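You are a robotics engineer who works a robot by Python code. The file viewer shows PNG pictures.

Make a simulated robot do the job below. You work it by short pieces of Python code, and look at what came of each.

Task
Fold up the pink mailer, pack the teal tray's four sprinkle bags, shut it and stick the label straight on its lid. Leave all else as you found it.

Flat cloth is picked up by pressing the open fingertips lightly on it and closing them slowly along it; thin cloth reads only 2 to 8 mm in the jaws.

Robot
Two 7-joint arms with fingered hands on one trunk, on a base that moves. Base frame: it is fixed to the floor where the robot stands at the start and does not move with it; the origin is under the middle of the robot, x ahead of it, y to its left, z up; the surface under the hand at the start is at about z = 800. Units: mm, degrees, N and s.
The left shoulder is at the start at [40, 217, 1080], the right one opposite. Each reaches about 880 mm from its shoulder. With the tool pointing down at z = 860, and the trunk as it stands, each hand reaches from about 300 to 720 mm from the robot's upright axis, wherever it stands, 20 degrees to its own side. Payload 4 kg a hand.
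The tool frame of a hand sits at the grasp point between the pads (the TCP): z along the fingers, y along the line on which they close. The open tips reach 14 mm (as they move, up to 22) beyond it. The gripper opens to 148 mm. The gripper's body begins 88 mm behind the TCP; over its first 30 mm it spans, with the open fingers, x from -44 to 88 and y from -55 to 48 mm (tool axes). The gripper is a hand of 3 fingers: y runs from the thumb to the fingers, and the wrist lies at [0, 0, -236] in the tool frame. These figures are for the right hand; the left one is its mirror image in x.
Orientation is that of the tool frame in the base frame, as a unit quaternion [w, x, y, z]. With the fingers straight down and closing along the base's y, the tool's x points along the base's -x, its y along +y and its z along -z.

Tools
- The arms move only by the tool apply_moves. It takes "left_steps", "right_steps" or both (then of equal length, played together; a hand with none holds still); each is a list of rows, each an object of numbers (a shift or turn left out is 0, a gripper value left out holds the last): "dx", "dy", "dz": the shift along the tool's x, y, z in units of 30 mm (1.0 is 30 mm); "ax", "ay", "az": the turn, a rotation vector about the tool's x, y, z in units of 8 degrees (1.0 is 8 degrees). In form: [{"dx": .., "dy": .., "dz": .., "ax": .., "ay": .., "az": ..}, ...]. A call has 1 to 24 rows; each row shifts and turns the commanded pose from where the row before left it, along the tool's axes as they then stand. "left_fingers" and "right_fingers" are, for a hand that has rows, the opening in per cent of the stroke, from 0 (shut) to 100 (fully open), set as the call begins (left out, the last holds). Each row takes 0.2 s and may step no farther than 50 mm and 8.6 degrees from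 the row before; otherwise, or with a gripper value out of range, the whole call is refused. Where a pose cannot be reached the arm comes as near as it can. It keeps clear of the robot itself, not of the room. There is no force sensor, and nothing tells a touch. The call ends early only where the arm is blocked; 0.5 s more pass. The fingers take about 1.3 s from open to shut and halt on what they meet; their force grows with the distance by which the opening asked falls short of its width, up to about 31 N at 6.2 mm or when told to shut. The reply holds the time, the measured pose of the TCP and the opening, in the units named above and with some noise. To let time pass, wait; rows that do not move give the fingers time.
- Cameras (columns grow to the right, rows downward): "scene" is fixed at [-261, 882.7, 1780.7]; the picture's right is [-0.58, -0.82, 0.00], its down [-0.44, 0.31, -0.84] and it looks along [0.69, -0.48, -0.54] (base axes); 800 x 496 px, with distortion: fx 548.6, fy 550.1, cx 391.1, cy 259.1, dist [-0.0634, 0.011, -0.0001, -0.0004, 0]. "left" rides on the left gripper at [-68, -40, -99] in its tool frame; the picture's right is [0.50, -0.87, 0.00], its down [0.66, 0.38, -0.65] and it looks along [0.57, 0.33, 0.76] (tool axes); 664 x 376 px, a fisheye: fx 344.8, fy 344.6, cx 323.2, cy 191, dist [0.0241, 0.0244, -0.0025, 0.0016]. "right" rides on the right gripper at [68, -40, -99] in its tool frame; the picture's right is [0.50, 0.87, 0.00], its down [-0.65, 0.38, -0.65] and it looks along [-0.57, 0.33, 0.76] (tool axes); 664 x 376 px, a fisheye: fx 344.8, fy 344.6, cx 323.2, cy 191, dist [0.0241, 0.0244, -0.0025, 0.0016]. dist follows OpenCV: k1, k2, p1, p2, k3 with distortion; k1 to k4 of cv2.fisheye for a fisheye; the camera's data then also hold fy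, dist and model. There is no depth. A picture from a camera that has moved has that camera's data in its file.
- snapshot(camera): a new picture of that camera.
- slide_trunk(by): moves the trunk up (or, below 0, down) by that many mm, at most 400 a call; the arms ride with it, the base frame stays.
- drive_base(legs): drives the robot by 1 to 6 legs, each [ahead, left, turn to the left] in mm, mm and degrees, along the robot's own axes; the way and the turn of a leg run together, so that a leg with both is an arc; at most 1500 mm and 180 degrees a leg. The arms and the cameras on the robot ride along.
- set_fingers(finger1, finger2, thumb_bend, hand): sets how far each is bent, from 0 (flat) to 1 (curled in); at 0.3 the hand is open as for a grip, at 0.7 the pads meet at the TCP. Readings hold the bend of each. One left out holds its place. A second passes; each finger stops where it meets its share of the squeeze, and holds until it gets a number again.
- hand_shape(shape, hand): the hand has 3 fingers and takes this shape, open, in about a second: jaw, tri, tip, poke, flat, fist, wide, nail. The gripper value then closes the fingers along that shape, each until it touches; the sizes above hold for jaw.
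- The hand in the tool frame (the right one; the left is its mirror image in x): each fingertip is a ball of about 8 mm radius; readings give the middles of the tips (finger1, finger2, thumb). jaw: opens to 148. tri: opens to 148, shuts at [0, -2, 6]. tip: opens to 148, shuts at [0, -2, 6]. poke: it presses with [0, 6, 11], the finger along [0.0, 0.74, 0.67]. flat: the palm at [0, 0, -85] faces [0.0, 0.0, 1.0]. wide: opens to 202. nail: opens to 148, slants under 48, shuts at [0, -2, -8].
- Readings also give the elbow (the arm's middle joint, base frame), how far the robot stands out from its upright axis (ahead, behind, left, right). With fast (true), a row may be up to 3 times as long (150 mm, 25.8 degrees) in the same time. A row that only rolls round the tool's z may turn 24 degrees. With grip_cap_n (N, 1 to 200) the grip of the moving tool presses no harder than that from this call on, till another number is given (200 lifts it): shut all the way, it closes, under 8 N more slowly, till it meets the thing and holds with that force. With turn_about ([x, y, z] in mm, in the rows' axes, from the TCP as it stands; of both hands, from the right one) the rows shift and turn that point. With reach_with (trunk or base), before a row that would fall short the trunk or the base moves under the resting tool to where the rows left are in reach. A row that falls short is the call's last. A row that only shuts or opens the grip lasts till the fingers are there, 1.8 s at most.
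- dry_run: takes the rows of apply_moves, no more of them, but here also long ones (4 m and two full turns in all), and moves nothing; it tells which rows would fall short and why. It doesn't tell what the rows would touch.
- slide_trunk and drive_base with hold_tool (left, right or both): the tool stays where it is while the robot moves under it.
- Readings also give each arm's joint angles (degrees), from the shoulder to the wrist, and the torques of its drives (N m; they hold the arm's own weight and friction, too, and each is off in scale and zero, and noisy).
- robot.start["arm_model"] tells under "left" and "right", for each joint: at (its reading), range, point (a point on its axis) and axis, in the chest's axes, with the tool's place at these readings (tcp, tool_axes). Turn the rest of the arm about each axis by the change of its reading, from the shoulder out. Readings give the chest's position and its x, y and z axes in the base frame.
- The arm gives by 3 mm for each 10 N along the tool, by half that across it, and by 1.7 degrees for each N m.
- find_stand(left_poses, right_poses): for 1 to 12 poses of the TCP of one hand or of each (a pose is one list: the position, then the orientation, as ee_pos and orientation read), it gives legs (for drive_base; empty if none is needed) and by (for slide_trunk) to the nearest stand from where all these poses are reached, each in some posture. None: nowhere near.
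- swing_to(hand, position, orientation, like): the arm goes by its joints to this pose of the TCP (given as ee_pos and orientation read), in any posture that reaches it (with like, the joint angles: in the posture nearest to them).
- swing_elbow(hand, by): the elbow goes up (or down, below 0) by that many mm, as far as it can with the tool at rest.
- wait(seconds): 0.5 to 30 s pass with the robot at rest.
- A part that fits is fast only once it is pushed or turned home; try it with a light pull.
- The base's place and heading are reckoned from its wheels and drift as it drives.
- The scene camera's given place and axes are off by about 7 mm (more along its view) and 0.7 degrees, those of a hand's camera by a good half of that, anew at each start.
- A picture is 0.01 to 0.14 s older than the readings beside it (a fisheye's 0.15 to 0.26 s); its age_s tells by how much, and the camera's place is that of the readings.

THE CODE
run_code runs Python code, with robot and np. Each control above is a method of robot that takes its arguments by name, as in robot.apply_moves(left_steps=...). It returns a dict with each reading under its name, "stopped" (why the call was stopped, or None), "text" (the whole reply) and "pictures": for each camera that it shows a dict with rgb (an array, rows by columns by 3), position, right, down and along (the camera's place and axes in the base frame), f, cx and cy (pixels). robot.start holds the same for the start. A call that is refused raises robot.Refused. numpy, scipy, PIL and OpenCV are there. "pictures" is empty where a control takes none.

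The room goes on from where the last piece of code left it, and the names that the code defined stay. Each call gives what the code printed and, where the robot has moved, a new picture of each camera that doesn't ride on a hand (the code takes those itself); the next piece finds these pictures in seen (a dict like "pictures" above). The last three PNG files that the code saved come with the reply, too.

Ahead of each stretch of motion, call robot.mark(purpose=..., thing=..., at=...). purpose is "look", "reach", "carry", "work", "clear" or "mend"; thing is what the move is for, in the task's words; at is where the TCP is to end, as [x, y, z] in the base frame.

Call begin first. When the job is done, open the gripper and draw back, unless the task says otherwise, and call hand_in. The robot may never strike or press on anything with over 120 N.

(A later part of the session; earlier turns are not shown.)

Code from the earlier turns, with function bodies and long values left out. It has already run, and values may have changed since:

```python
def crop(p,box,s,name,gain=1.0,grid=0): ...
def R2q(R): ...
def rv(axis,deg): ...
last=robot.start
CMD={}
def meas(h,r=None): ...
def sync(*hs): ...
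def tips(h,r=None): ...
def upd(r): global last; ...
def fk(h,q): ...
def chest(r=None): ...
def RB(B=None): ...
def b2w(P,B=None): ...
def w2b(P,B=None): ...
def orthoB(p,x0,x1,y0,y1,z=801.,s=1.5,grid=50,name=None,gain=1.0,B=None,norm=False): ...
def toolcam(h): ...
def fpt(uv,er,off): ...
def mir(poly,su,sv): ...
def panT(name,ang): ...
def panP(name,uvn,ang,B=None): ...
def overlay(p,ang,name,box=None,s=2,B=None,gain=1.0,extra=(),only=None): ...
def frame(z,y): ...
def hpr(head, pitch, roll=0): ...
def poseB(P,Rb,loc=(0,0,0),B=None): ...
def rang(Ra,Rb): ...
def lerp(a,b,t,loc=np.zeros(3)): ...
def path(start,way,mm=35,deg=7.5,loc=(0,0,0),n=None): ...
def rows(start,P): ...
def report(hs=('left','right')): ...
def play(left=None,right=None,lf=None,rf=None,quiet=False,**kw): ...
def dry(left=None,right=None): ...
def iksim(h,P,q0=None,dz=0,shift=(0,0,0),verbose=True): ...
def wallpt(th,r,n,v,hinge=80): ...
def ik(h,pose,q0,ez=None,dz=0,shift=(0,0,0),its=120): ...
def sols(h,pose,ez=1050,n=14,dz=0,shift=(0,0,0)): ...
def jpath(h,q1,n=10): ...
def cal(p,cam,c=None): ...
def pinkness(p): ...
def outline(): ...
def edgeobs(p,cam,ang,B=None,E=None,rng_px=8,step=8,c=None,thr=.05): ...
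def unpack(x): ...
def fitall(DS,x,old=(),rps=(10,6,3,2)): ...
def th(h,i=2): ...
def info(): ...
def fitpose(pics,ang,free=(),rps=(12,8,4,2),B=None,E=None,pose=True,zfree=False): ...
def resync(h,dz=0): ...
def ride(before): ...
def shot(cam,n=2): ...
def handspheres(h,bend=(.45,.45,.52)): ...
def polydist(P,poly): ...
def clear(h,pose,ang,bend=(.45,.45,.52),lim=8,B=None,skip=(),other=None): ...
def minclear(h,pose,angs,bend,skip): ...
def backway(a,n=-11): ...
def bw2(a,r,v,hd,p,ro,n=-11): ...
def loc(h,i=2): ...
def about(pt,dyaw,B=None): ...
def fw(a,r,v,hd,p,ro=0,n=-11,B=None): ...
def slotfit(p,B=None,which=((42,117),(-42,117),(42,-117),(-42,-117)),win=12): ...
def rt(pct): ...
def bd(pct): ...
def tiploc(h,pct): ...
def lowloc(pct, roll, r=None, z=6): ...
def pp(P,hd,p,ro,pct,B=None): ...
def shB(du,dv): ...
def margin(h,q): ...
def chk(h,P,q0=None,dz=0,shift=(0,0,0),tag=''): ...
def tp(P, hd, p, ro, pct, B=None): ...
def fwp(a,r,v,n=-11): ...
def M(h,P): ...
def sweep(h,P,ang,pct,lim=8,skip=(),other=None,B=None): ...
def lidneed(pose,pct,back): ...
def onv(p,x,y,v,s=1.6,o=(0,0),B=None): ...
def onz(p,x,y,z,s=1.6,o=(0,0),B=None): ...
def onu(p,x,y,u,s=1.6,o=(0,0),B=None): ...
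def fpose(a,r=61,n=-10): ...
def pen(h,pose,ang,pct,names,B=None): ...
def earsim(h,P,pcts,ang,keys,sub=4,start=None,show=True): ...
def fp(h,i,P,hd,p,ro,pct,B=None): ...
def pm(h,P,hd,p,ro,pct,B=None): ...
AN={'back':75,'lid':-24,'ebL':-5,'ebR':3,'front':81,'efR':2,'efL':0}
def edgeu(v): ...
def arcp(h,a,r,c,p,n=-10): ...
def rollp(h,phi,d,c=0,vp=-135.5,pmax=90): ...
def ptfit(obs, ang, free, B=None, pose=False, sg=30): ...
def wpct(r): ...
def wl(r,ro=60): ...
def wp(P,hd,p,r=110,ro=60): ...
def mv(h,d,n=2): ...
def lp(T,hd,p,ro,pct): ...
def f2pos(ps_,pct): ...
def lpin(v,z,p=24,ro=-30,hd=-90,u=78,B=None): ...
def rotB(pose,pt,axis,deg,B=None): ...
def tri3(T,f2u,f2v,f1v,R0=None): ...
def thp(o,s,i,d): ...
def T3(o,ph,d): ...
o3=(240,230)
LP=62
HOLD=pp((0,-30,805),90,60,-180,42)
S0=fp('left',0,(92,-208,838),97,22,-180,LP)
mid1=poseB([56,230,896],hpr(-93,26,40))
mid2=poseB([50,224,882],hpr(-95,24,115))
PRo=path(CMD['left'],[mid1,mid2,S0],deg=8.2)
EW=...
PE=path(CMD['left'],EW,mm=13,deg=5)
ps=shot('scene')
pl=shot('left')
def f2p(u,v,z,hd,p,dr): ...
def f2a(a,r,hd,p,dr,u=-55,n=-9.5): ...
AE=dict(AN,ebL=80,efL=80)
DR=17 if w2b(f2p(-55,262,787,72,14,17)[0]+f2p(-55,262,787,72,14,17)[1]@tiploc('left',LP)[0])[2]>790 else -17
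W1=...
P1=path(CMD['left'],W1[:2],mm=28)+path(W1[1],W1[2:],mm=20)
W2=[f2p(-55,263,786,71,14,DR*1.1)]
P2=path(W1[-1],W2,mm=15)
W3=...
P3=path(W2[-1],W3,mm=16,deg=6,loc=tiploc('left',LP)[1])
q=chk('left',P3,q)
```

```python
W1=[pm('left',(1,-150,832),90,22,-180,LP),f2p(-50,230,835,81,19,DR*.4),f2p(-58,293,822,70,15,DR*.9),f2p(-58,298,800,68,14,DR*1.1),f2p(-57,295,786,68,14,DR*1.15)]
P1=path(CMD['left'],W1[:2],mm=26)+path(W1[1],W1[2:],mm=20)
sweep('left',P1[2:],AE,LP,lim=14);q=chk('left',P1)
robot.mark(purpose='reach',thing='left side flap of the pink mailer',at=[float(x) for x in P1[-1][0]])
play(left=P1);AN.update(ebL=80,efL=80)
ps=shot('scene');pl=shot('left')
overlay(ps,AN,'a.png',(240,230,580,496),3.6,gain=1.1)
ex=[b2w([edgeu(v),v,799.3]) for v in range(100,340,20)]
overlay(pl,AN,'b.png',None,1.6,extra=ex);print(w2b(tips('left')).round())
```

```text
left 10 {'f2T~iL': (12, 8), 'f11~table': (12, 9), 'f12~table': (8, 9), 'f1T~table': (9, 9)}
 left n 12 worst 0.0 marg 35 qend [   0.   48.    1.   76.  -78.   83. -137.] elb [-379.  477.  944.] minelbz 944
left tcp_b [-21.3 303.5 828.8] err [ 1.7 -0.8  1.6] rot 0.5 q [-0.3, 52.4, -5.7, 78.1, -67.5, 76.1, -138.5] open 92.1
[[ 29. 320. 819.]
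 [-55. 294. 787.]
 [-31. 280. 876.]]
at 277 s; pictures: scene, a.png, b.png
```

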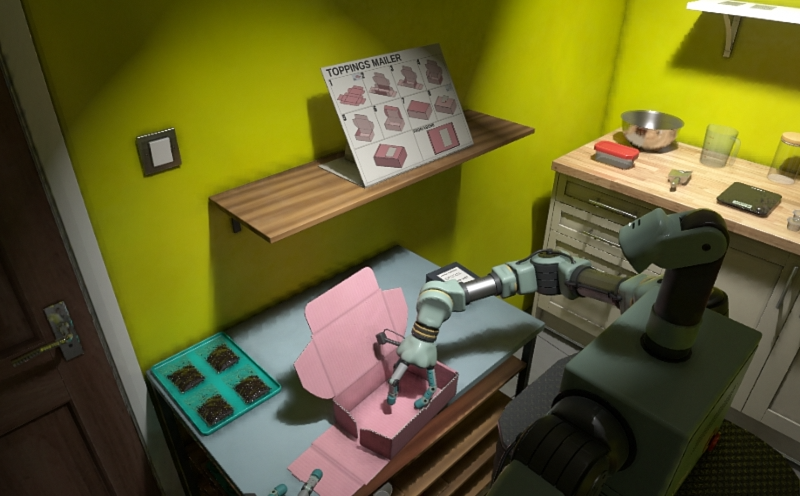

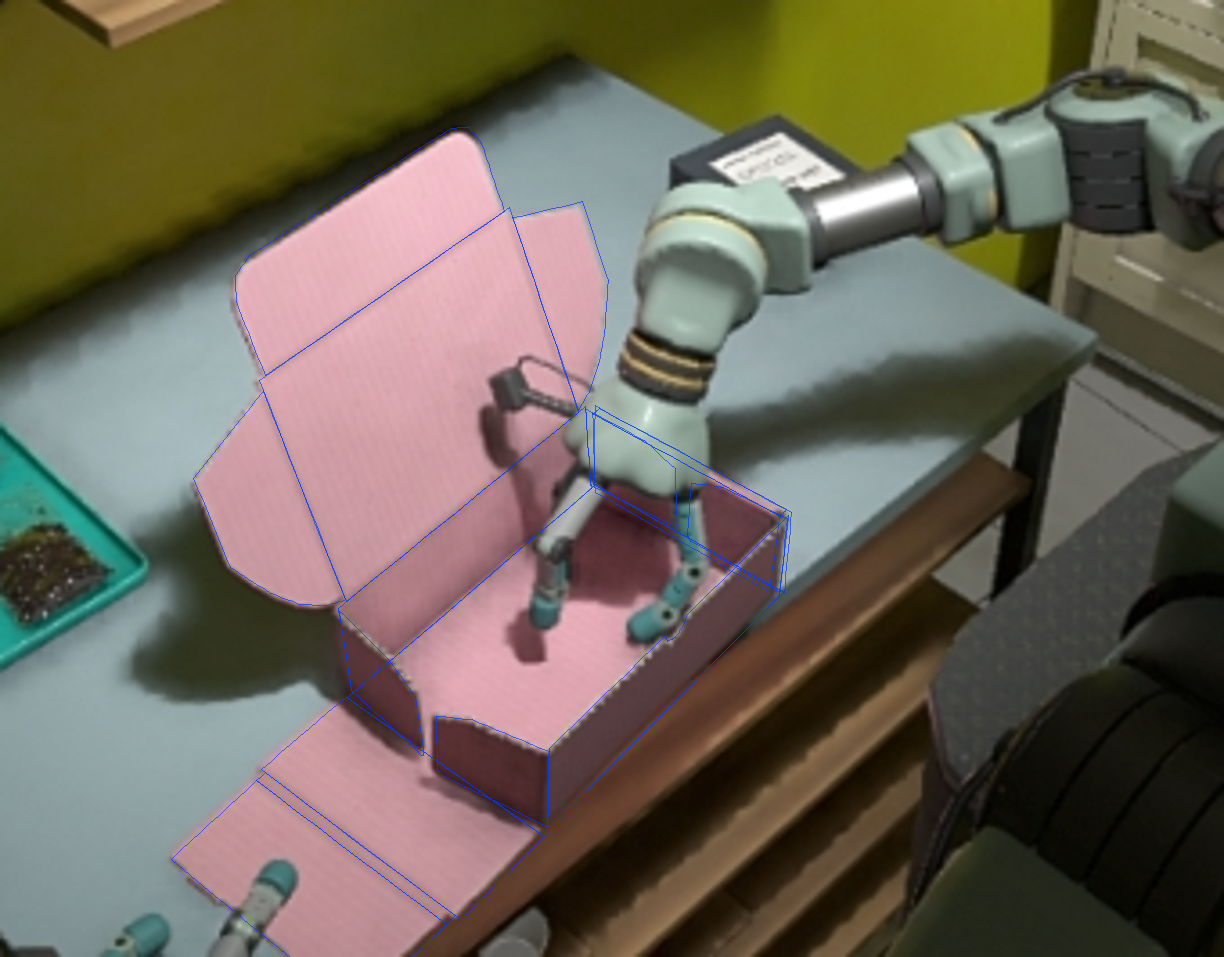

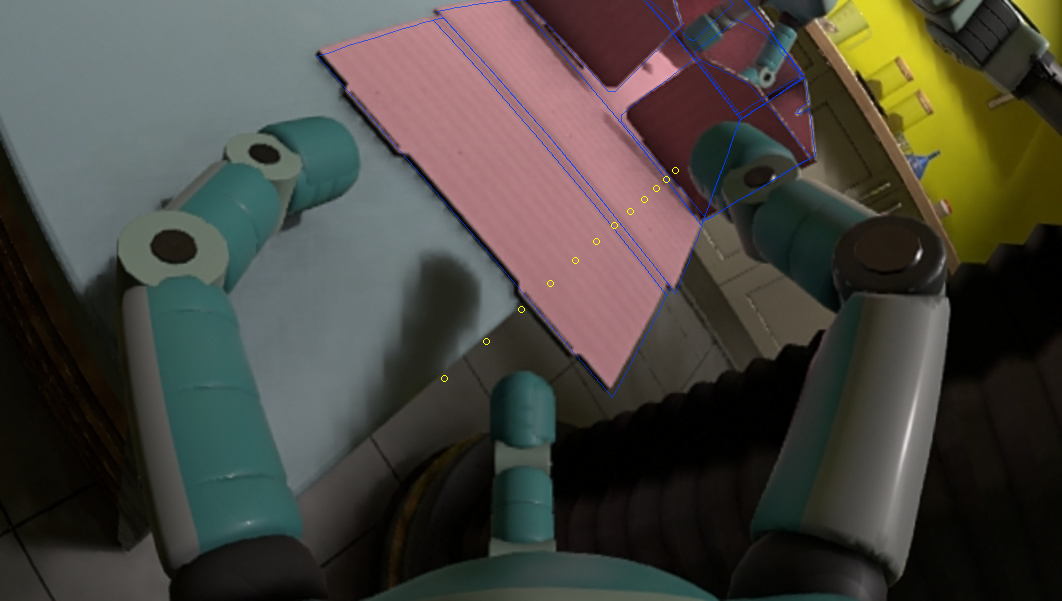

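```python
W2=[f2p(-55,263,786,68,14,DR*1.15)]
P2=path(CMD['left'],W2,mm=12)
W3=[f2a(3,138,68,14,DR*.9),f2a(12,137,71,14,0),f2a(22,136,81,14,0),f2a(32,135,90,13,0),f2a(44,134,90,10,0),f2a(56,133,90,6,0),f2a(68,132,90,2,0),f2a(80,130,90,-2,0),f2a(88,128,90,-5,0)]
P3=path(W2[-1],W3,mm=13,deg=5,loc=tiploc('left',LP)[1]);chk('left',P2+P3)
robot.mark(purpose='work',thing='left side wall of the pink mailer',at=[float(x) for x in P3[-1][0]])
play(left=P2+P3);AN.update(oL=75,sL=25,iL=3,ebL=83,efL=83)
ps=shot('scene');pl=shot('left');pr=shot('right')
overlay(ps,AN,'a.png',(240,230,580,496),3.6,gain=1.1)
overlay(pl,AN,'b.png',None,1.6,gain=1.2);overlay(pr,AN,'c.png',None,1.6,gain=1.2);print(w2b(tips('left')).round())
```

```text
left n 21 worst 0.0 marg 36 qend [  22.   41.  -17.   81.  -69.   91. -114.] elb [-284.  427.  937.] minelbz 935
left tcp_b [ -9.3 147.7 955.4] err [-1.   0.9  0.5] rot 0.7 q [21.8, 42.3, -18.4, 82.1, -67.0, 89.0, -114.6] open 91.9
[[  38.  139.  929.]
 [ -56.  140.  929.]
 [  -9.  146. 1009.]]
at 282 s; pictures: scene, a.png, b.png, c.png
```

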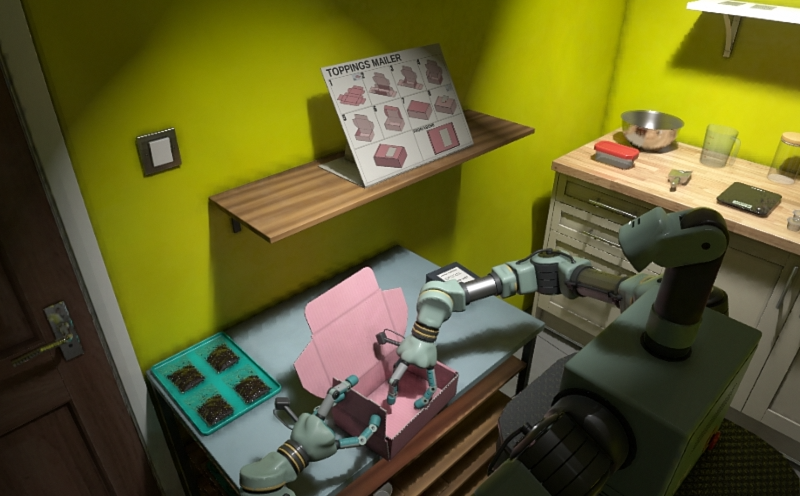

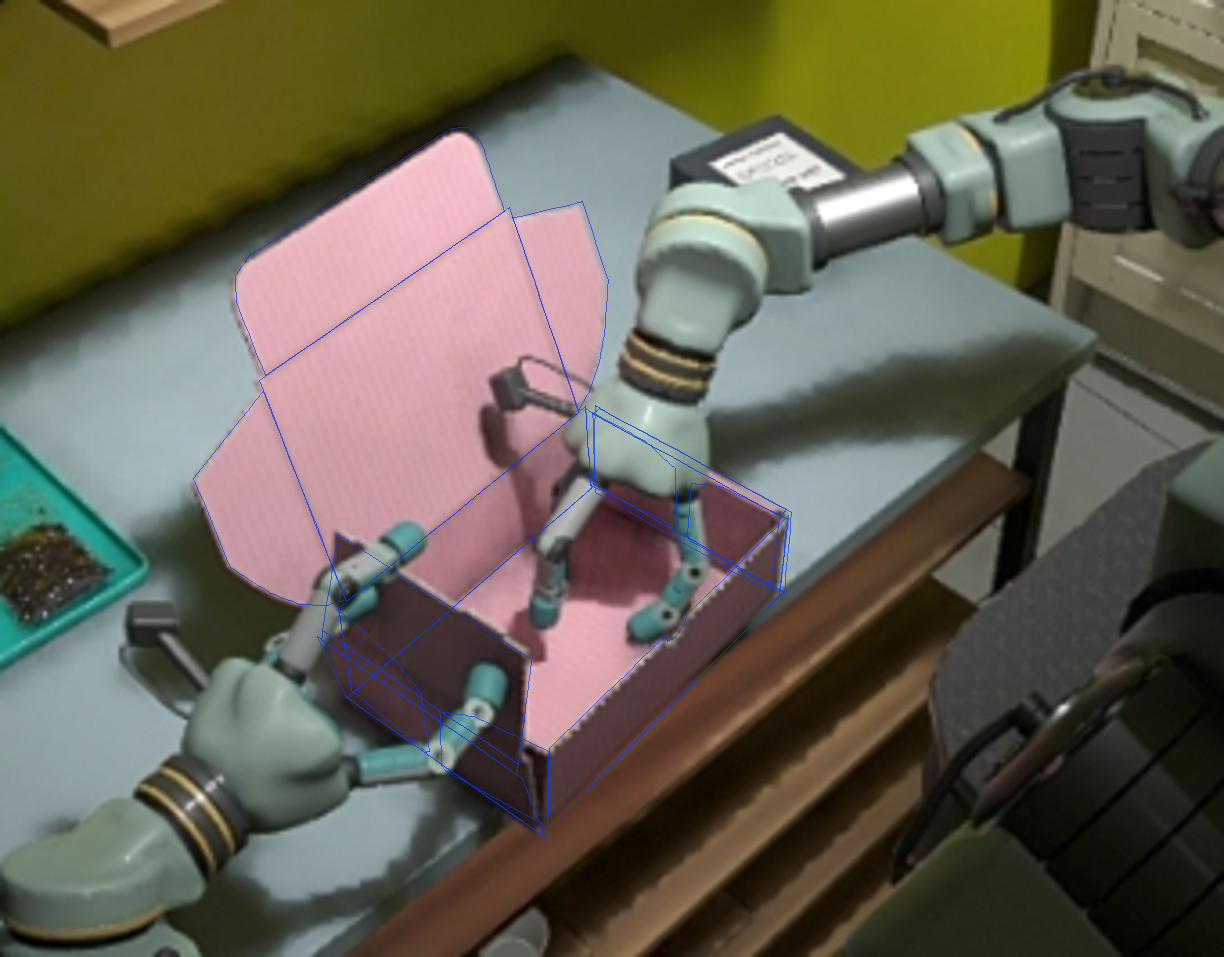

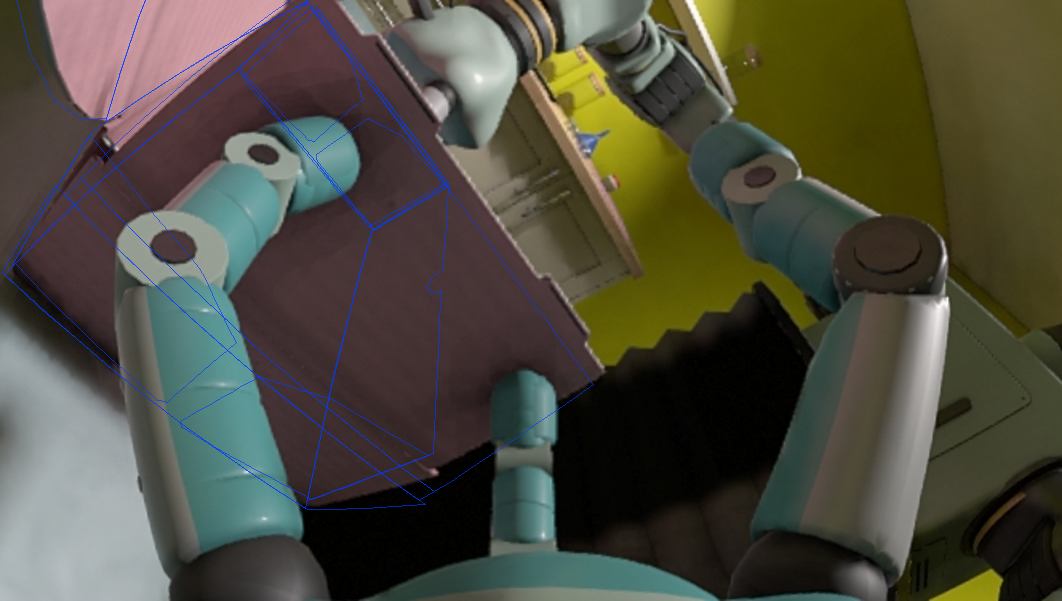

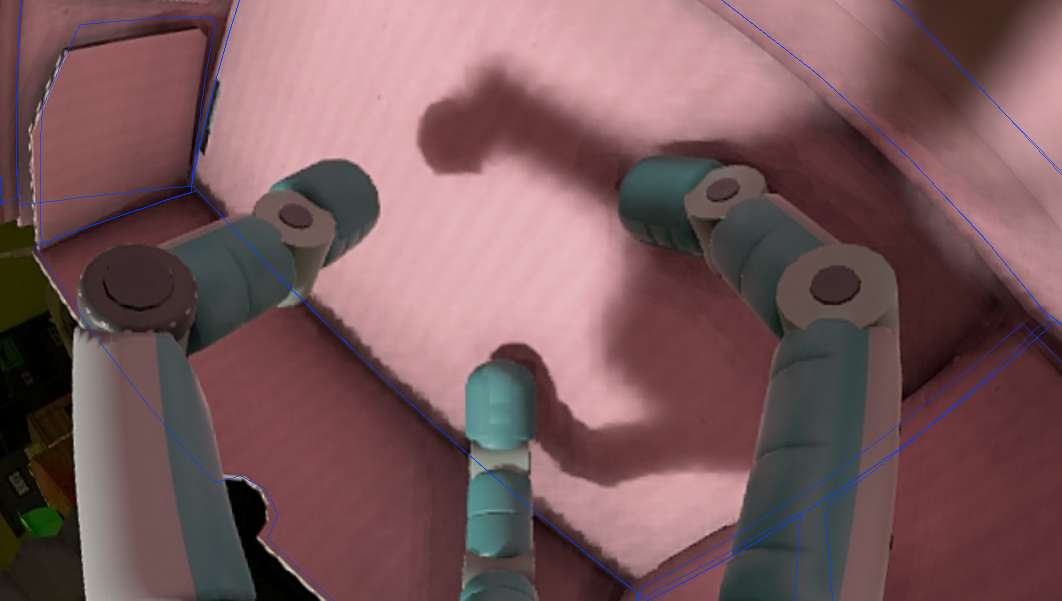

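```python
obs=[(ps,'oL',(-81,197.5),(528,757),3.6,o3),(ps,'iL',(-74,276),(530,652),3.6,o3),(ps,'iL',(74,276),(335,532),3.6,o3),(pl,'oL',(-81,197.5),(436,472),1.6,(0,0)),(pl,'iL',(-74,276),(605,372),1.6,(0,0)),(ps,'front',(-153.5,120),(548,752),3.6,o3)]
_,an=ptfit(obs,AN,['oL','sL','front']);AN.update(an)
def roll2(phi,d,c=-8,vp=137,p=None):
    f=np.radians(phi);H=np.array([-124.5,874])+7.5*np.array([np.sin(f/2),np.cos(f/2)])
    T=H+d*np.array([np.sin(f),np.cos(f)])+9.5*np.array([-np.cos(f),np.sin(f)])
    if p is None:p=np.degrees(np.arcsin(np.clip((T[0]+vp)/(1.5*rt(LP)),-1,1)))
    return fp('left',2,(c,T[0],T[1]),90,p,-180,LP)
SL=[pm('left',(-8,-142,885),90,-4,-180,LP),pm('left',(-8,-140,865),90,-2,-180,LP),roll2(0,58,vp=136)]
PS=path(CMD['left'],SL,mm=16)
RA=[roll2(f,58,vp=136) for f in (7,14,21,28,35,42)]
RBb=[roll2(f,d,vp=vp) for f,d,vp in ((49,58,136),(56,57,137),(63,57,137),(70,56,137),(77,56,138),(84,55,138),(91,55,138))]
RC=[roll2(f,d,p=p) for f,d,p in ((98,54,71),(105,54,76),(112,53,81),(119,53,85),(126,53,88),(133,53,90))]
q=chk('left',PS+RA);q=chk('left',RBb,q);q=chk('left',RC,q)
for p,f in zip(RA+RBb+RC,list(range(7,140,7))):
    print(f,w2b(p[0]+tiploc('left',LP)@p[1].T).round()[[0,2]].tolist(),{k:v for k,v in clear('left',p,dict(AN,oL=90,sL=min(f,90),iL=max(0,f-90),ebL=90,efL=90),bd(LP),lim=14,other=(HOLD[0],HOLD[1],bd(42))).items() if k[-2:] not in('oL','sL') and k[-3:] not in ('ebL','efL')})
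robot.mark(purpose='work',thing='left inner wall of the pink mailer',at=[float(x) for x in RA[-1][0]])
play(left=PS+RA);AN.update(oL=90,sL=40,iL=2,ebL=90,efL=90)
ps=shot('scene');pl=shot('left');pr=shot('right')
overlay(ps,AN,'a.png',(240,230,580,496),3.6,gain=1.1)
overlay(pl,AN,'b.png',None,1.6,gain=1.2);overlay(pr,AN,'c.png',None,1.6,gain=1.2);print(w2b(tips('left')).round())
```

```text
[0. 0. 0.] {'oL': 86.5, 'sL': 4.8, 'front': 88.7} [[3.0, 0.6], [1.3, -0.1], [1.6, -1.4], [-2.8, 0.1], [-1.3, 1.5], [0.5, -0.8]]
 left n 11 worst 0.0 marg 48 qend [ 37.  51. -40.  96. -94.  77. -84.] elb [-247.  463. 1008.] minelbz 930
 left n 7 worst 0.0 marg 40 qend [  71.   50.  -82.  104. -113.   78.  -54.] elb [-167.  439. 1109.] minelbz 1024
 left n 6 worst 0.0 marg 40 qend [  88.   37. -105.  102. -121.   88.  -43.] elb [-115.  372. 1169.] minelbz 1124
7 [[39.0, 136.0, 860.0], [-8.0, 126.0, 940.0]] {'th2~iL': 6, 'thT~iL': 1}
14 [[39.0, 136.0, 861.0], [-8.0, 119.0, 940.0]] {'th2~iL': 7, 'thT~iL': 1}
21 [[39.0, 136.0, 862.0], [-8.0, 111.0, 939.0]] {'th2~iL': 7, 'thT~iL': 2}
28 [[39.0, 136.0, 863.0], [-8.0, 104.0, 937.0]] {'th2~iL': 8, 'thT~iL': 2}
35 [[39.0, 136.0, 863.0], [-8.0, 97.0, 934.0]] {'f1T~iL': 14, 'f2T~iL': 14, 'th2~iL': 8, 'thT~iL': 3}
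42 [[39.0, 136.0, 864.0], [-8.0, 90.0, 930.0]] {'f1T~iL': 14, 'f2T~iL': 14, 'th2~iL': 9, 'thT~iL': 3}
49 [[39.0, 136.0, 864.0], [-8.0, 84.0, 926.0]] {'f1T~iL': 13, 'f2T~iL': 13, 'th2~iL': 9, 'thT~iL': 4}
56 [[39.0, 137.0, 864.0], [-8.0, 79.0, 920.0]] {'th2~iL': 9, 'thT~iL': 4}
63 [[39.0, 137.0, 864.0], [-8.0, 74.0, 915.0]] {'th2~iL': 10, 'thT~iL': 5}
70 [[39.0, 137.0, 862.0], [-8.0, 71.0, 908.0]] {'th2~iL': 10, 'thT~iL': 5}
77 [[39.0, 138.0, 862.0], [-8.0, 67.0, 902.0]] {'th2~iL': 11, 'thT~iL': 5}
84 [[39.0, 138.0, 859.0], [-8.0, 66.0, 895.0]] {'th2~iL': 11, 'thT~iL': 6}
91 [[39.0, 138.0, 855.0], [-8.0, 64.0, 888.0]] {'th2~iL': 11, 'thT~iL': 6}
98 [[39.0, 140.0, 855.0], [-8.0, 64.0, 881.0]] {'th2~iL': 10, 'thT~iL': 5}
105 [[39.0, 142.0, 854.0], [-8.0, 64.0, 874.0]] {'th2~iL': 10, 'thT~iL': 5}
112 [[39.0, 145.0, 855.0], [-8.0, 66.0, 867.0]] {'th2~iL': 9, 'thT~iL': 4}
119 [[39.0, 148.0, 853.0], [-8.0, 67.0, 860.0]] {'th2~iL': 8, 'thT~iL': 4}
126 [[39.0, 150.0, 851.0], [-8.0, 69.0, 854.0]] {'th2~iL': 8, 'thT~iL': 3}
133 [[39.0, 153.0, 848.0], [-8.0, 72.0, 848.0]] {'th2~iL': 7, 'thT~iL': 2}
left tcp_b [ -6.7 125.8 888.6] err [ 1.3  0.2 -0.9] rot 0.6 q [34.7, 50.2, -36.6, 97.4, -97.2, 78.5, -83.2] open 92.2
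[[ 39. 136. 864.]
 [-53. 136. 863.]
 [ -7.  90. 929.]]
at 285 s; pictures: scene, a.png, b.png, c.png
```

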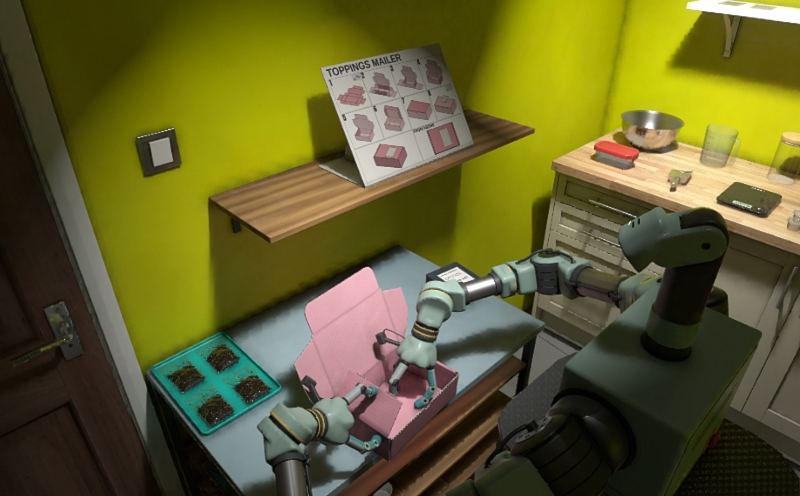

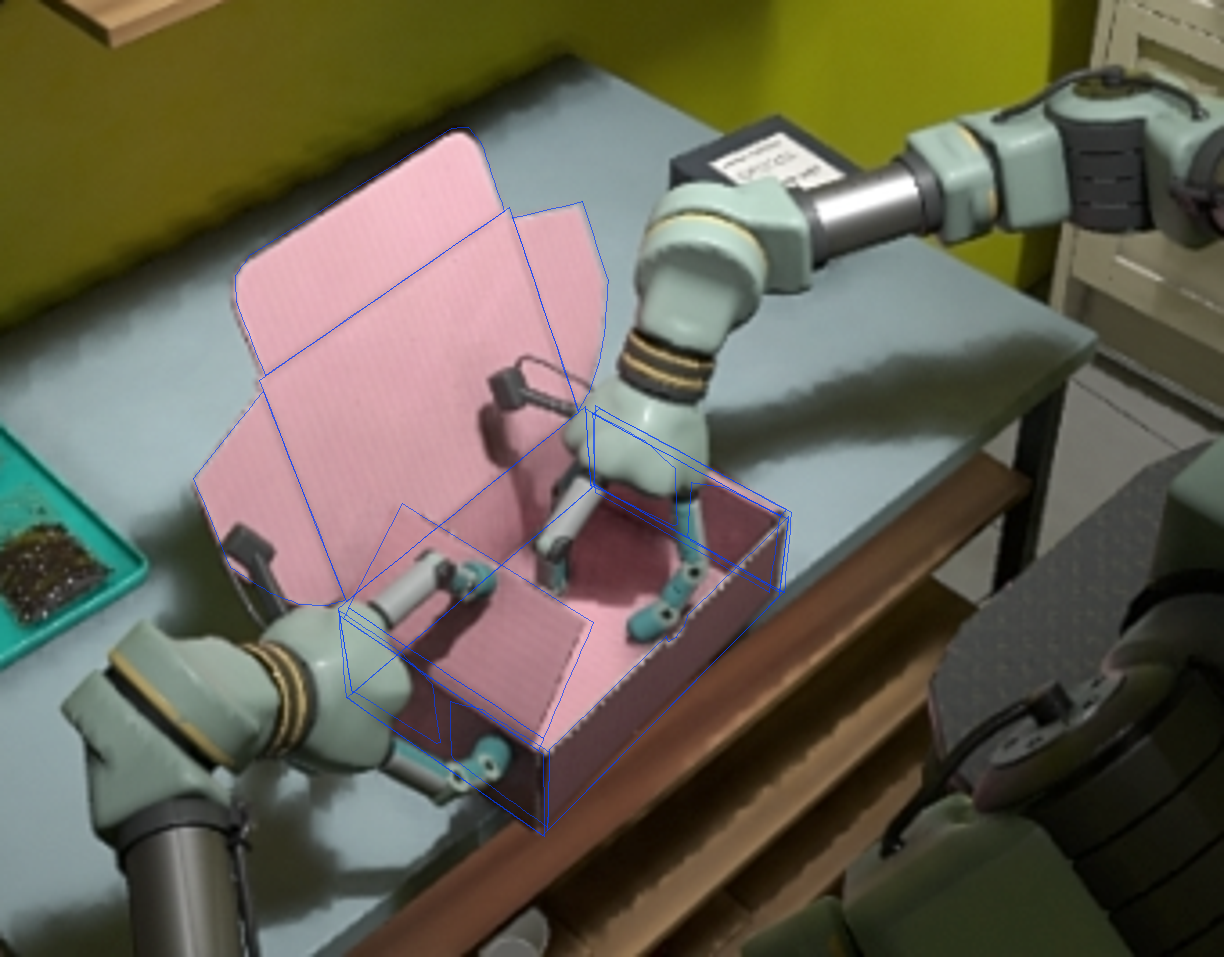

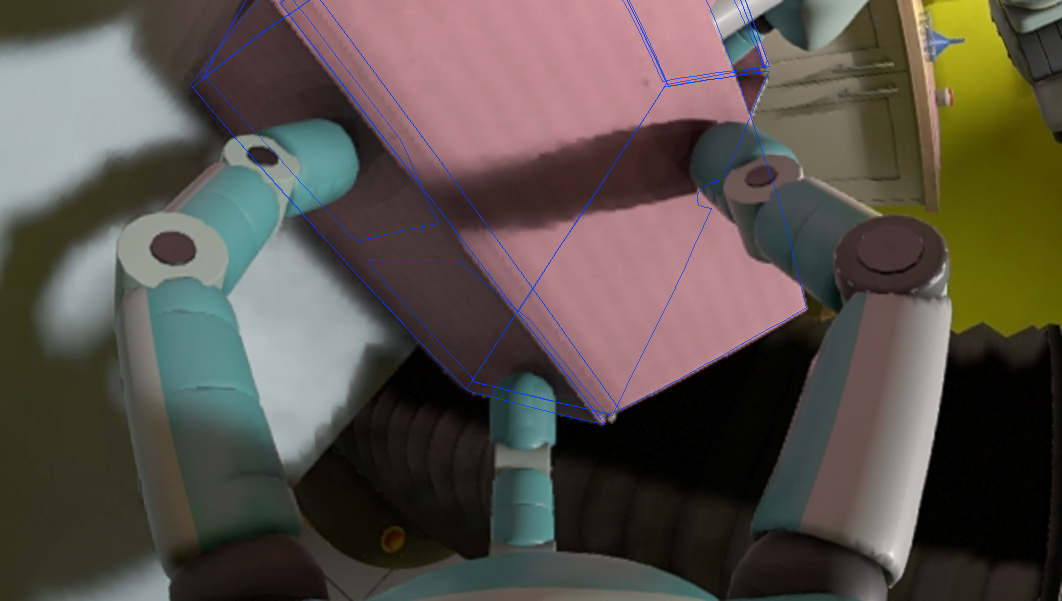

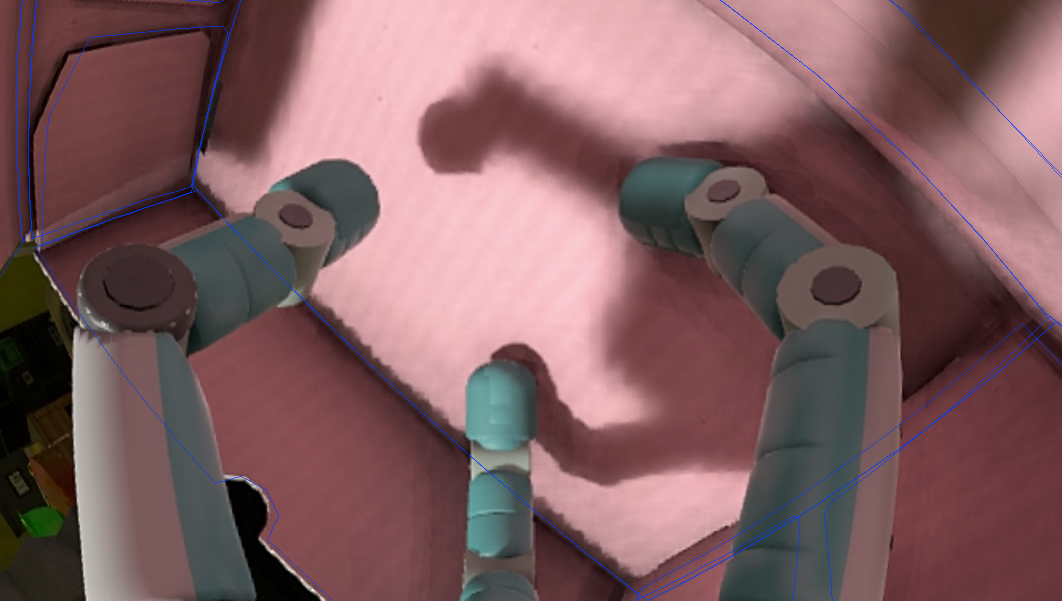

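```python
end=poseB([-8,128,841],hpr(-90,90,180))
RD=path(RC[-1],[end],n=2)
robot.mark(purpose='work',thing='left inner wall of the pink mailer',at=[float(x) for x in end[0]])
play(left=RBb+RC+RD);AN.update(oL=90,sL=90,iL=50)
ps=shot('scene');pl=shot('left');pr=shot('right')
overlay(ps,AN,'a.png',(240,230,580,496),3.6,gain=1.1)
overlay(pl,AN,'b.png',None,1.6,gain=1.2);overlay(pr,AN,'c.png',None,1.6,gain=1.2);print(w2b(tips('left')).round())
```

```text
left tcp_b [ -7.1 125.8 840.1] err [ 0.9 -2.2 -0.9] rot 0.3 q [67.1, 37.7, -77.2, 102.7, -145.3, 112.7, -57.0] open 90.1
[[ 39. 152. 834.]
 [-54. 153. 834.]
 [ -7.  72. 835.]]
at 289 s; pictures: scene, a.png, b.png, c.png
```

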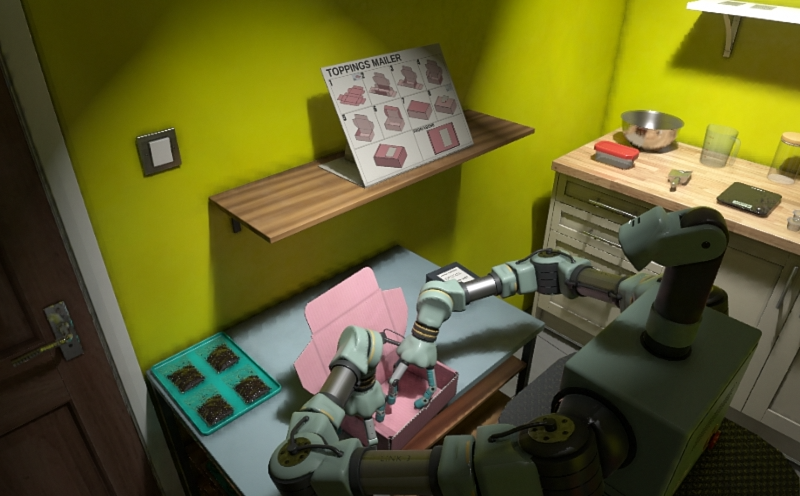

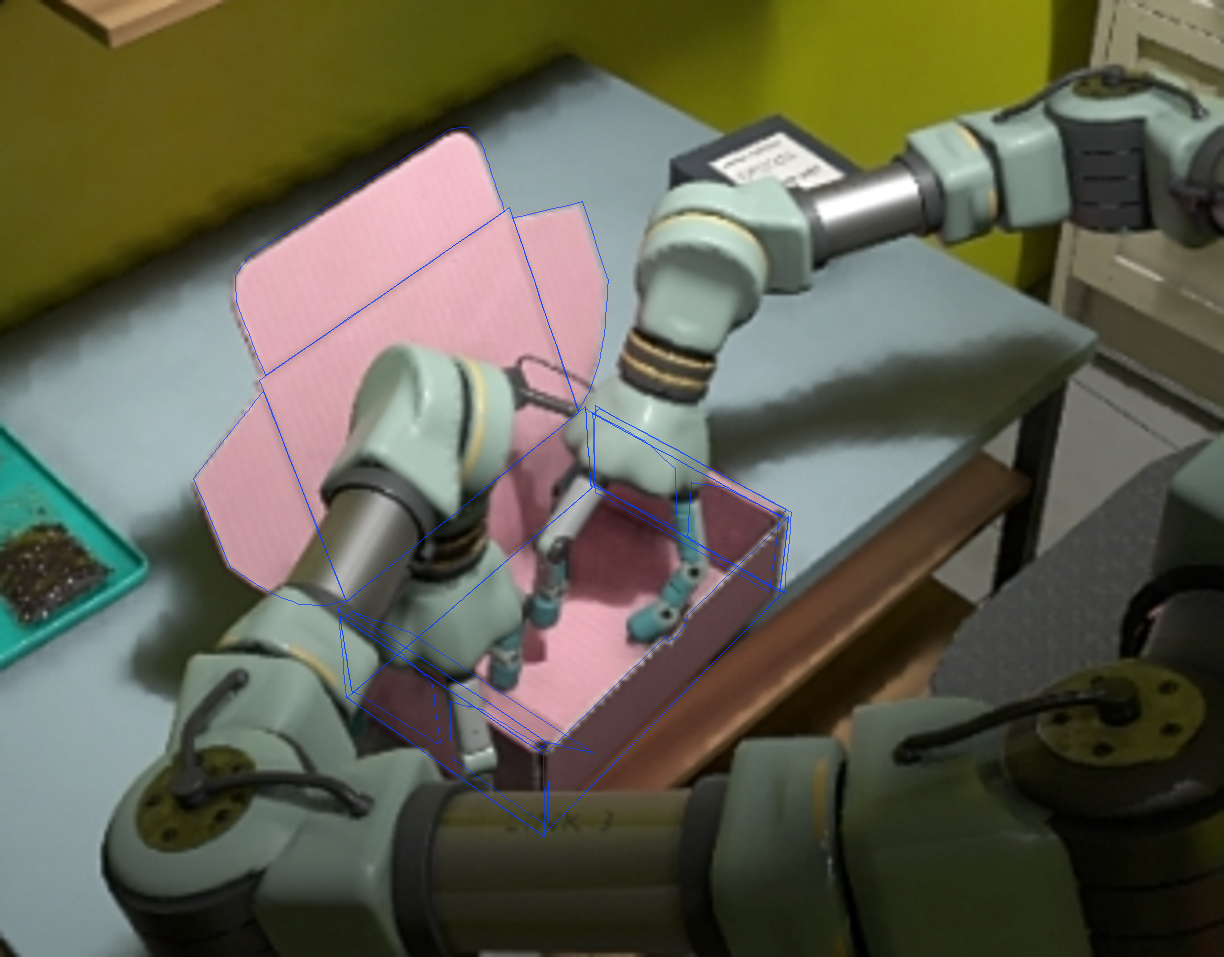

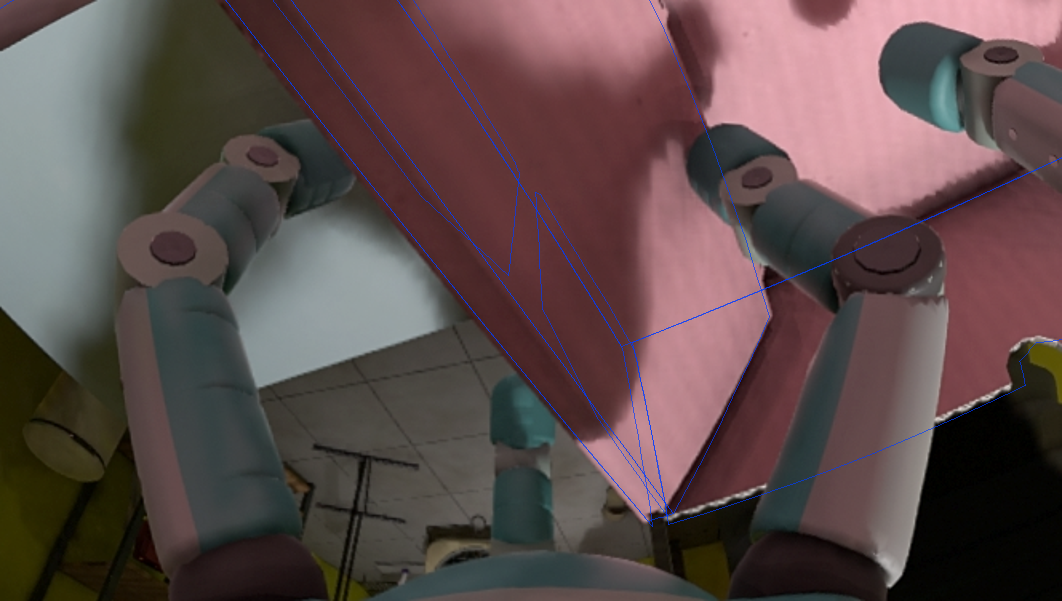

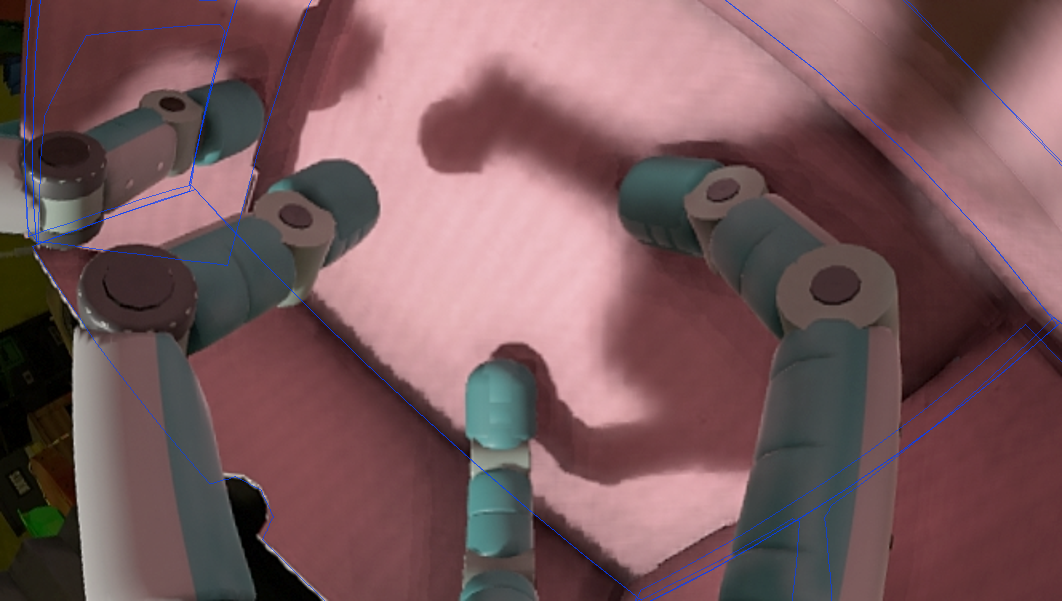

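```python
P=mv('left',[0,-2,-4],2)
robot.mark(purpose='work',thing='left inner wall of the pink mailer',at=[float(x) for x in P[-1][0]])
play(left=P+[P[-1]]*8,lf=0);print(w2b(tips('left')).round(),last['left_opening'])
upd(robot.wait(seconds=3));print(w2b(tips('left')).round(),last['left_opening']);AN.update(iL=90)
ps=shot('scene');pl=shot('left');pr=shot('right')
crop(ps,(240,230,580,496),3.6,'a.png',gain=1.1)
crop(pl,(0,0,664,376),1.6,'b.png',gain=1.4);crop(pr,(0,0,300,200),3.5,'c.png',gain=1.4);report()
```

```text
left tcp_b [ -7.5 124.7 835.9] err [ 0.5 -1.3 -1.1] rot 0.3 q [66.8, 37.4, -77.3, 102.2, -145.5, 112.3, -57.0] open 57.7
[[  9. 135. 830.]
 [-26. 136. 830.]
 [ -7.  71. 830.]] 57.7
[[ -2. 129. 830.]
 [-11. 129. 829.]
 [ -8.  95. 832.]] 23.3
left tcp_b [ -8.5 127.8 836. ] err [-0.5  1.8 -1. ] rot 0.6 q [66.9, 37.6, -77.5, 102.2, -145.6, 112.5, -57.0] open 23.3
right tcp_b [  0.7 -18.7 827.8] err [ 0.7 -2.6  7.8] rot 0.7 q [71.5, 19.3, -88.9, 82.9, -107.8, 68.8, -57.4] open 63.5
at 294 s; pictures: scene, a.png, b.png, c.png
```

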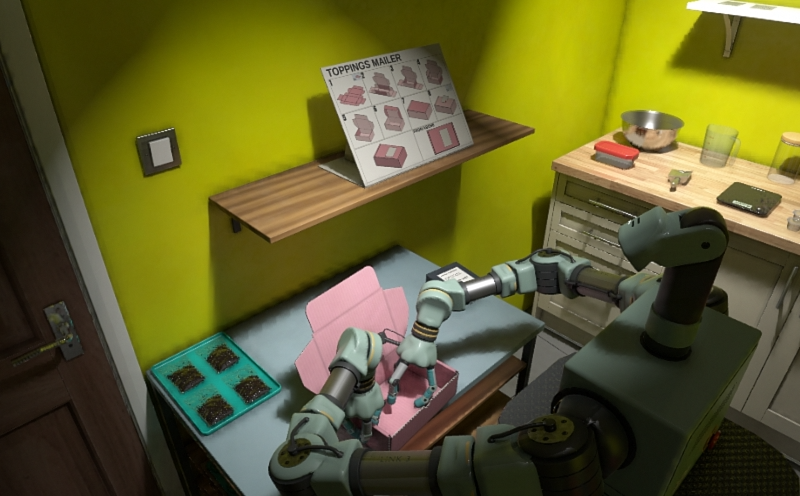

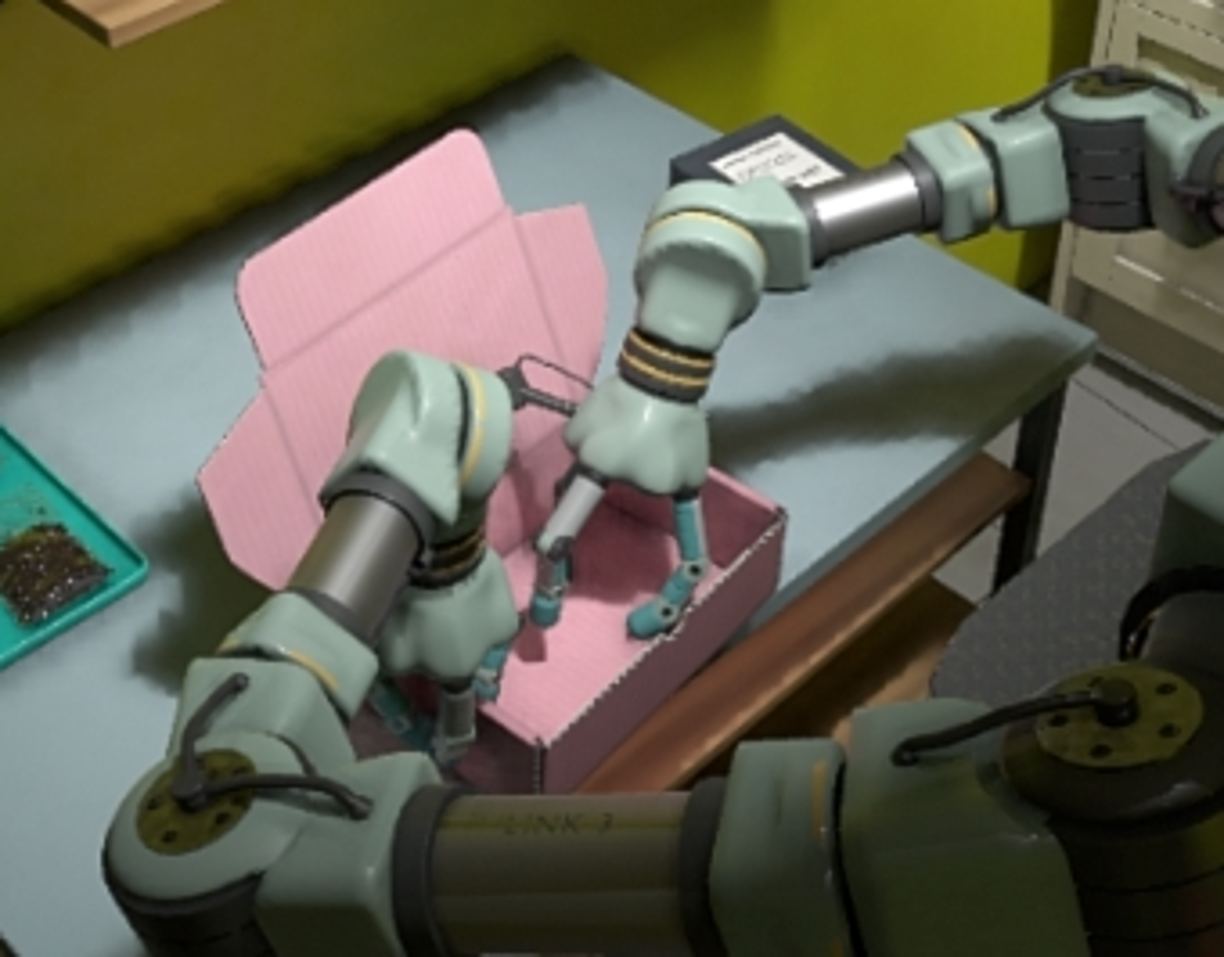

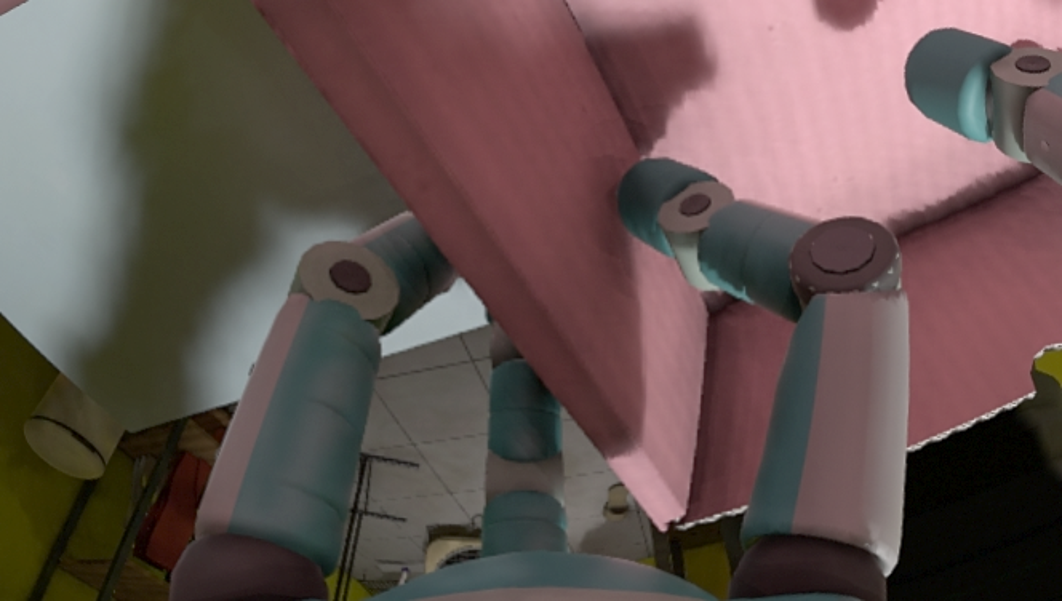

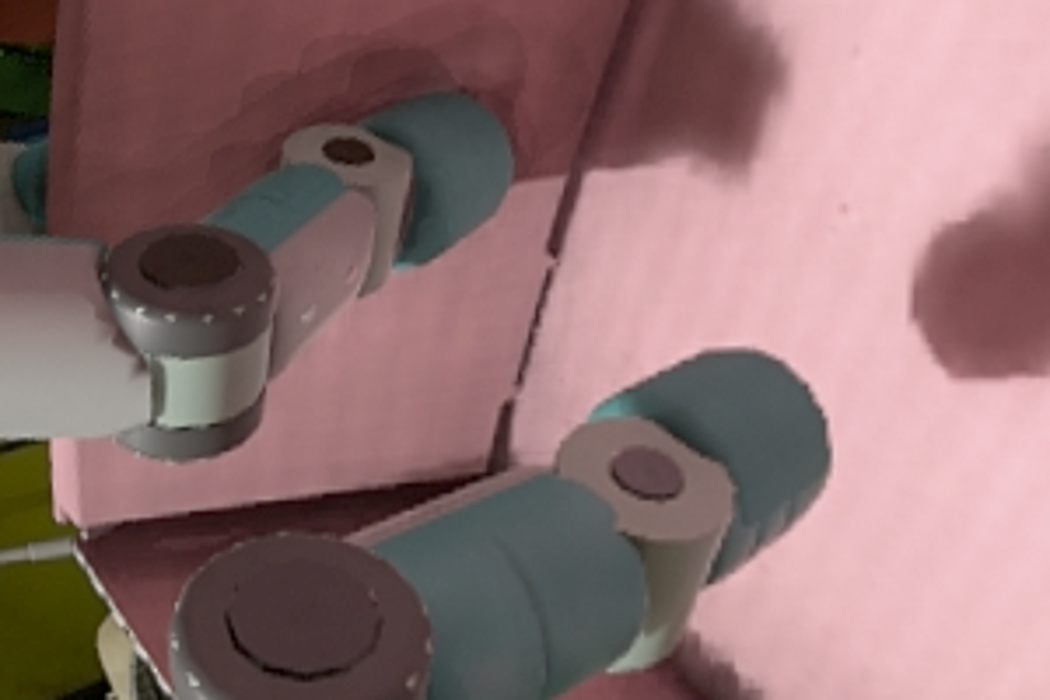

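```python
upd(robot.wait(seconds=2));print(w2b(tips('left')).round(),last['left_opening'],last['left_bend'])
ps=shot('scene');pl=shot('left');pr=shot('right')
crop(ps,(240,230,580,496),3.6,'a.png',gain=1.1)
crop(pl,(0,0,664,376),1.6,'b.png',gain=1.4);crop(pr,(0,0,300,200),3.5,'c.png',gain=1.4);report()
```

```text
[[ -1. 127. 830.]
 [ -9. 128. 829.]
 [ -6. 109. 835.]] 16.3 [0.72, 0.72, 0.59]
left tcp_b [ -5.7 130.3 836. ] err [ 2.3  4.3 -1. ] rot 0.9 q [66.9, 37.6, -77.7, 102.2, -145.8, 112.6, -56.9] open 16.3
right tcp_b [  1.5 -20.5 827.3] err [ 1.5 -4.5  7.3] rot 0.9 q [71.5, 19.4, -88.9, 83.0, -107.9, 68.8, -57.4] open 62.1
at 296 s; pictures: scene, a.png, b.png, c.png
```

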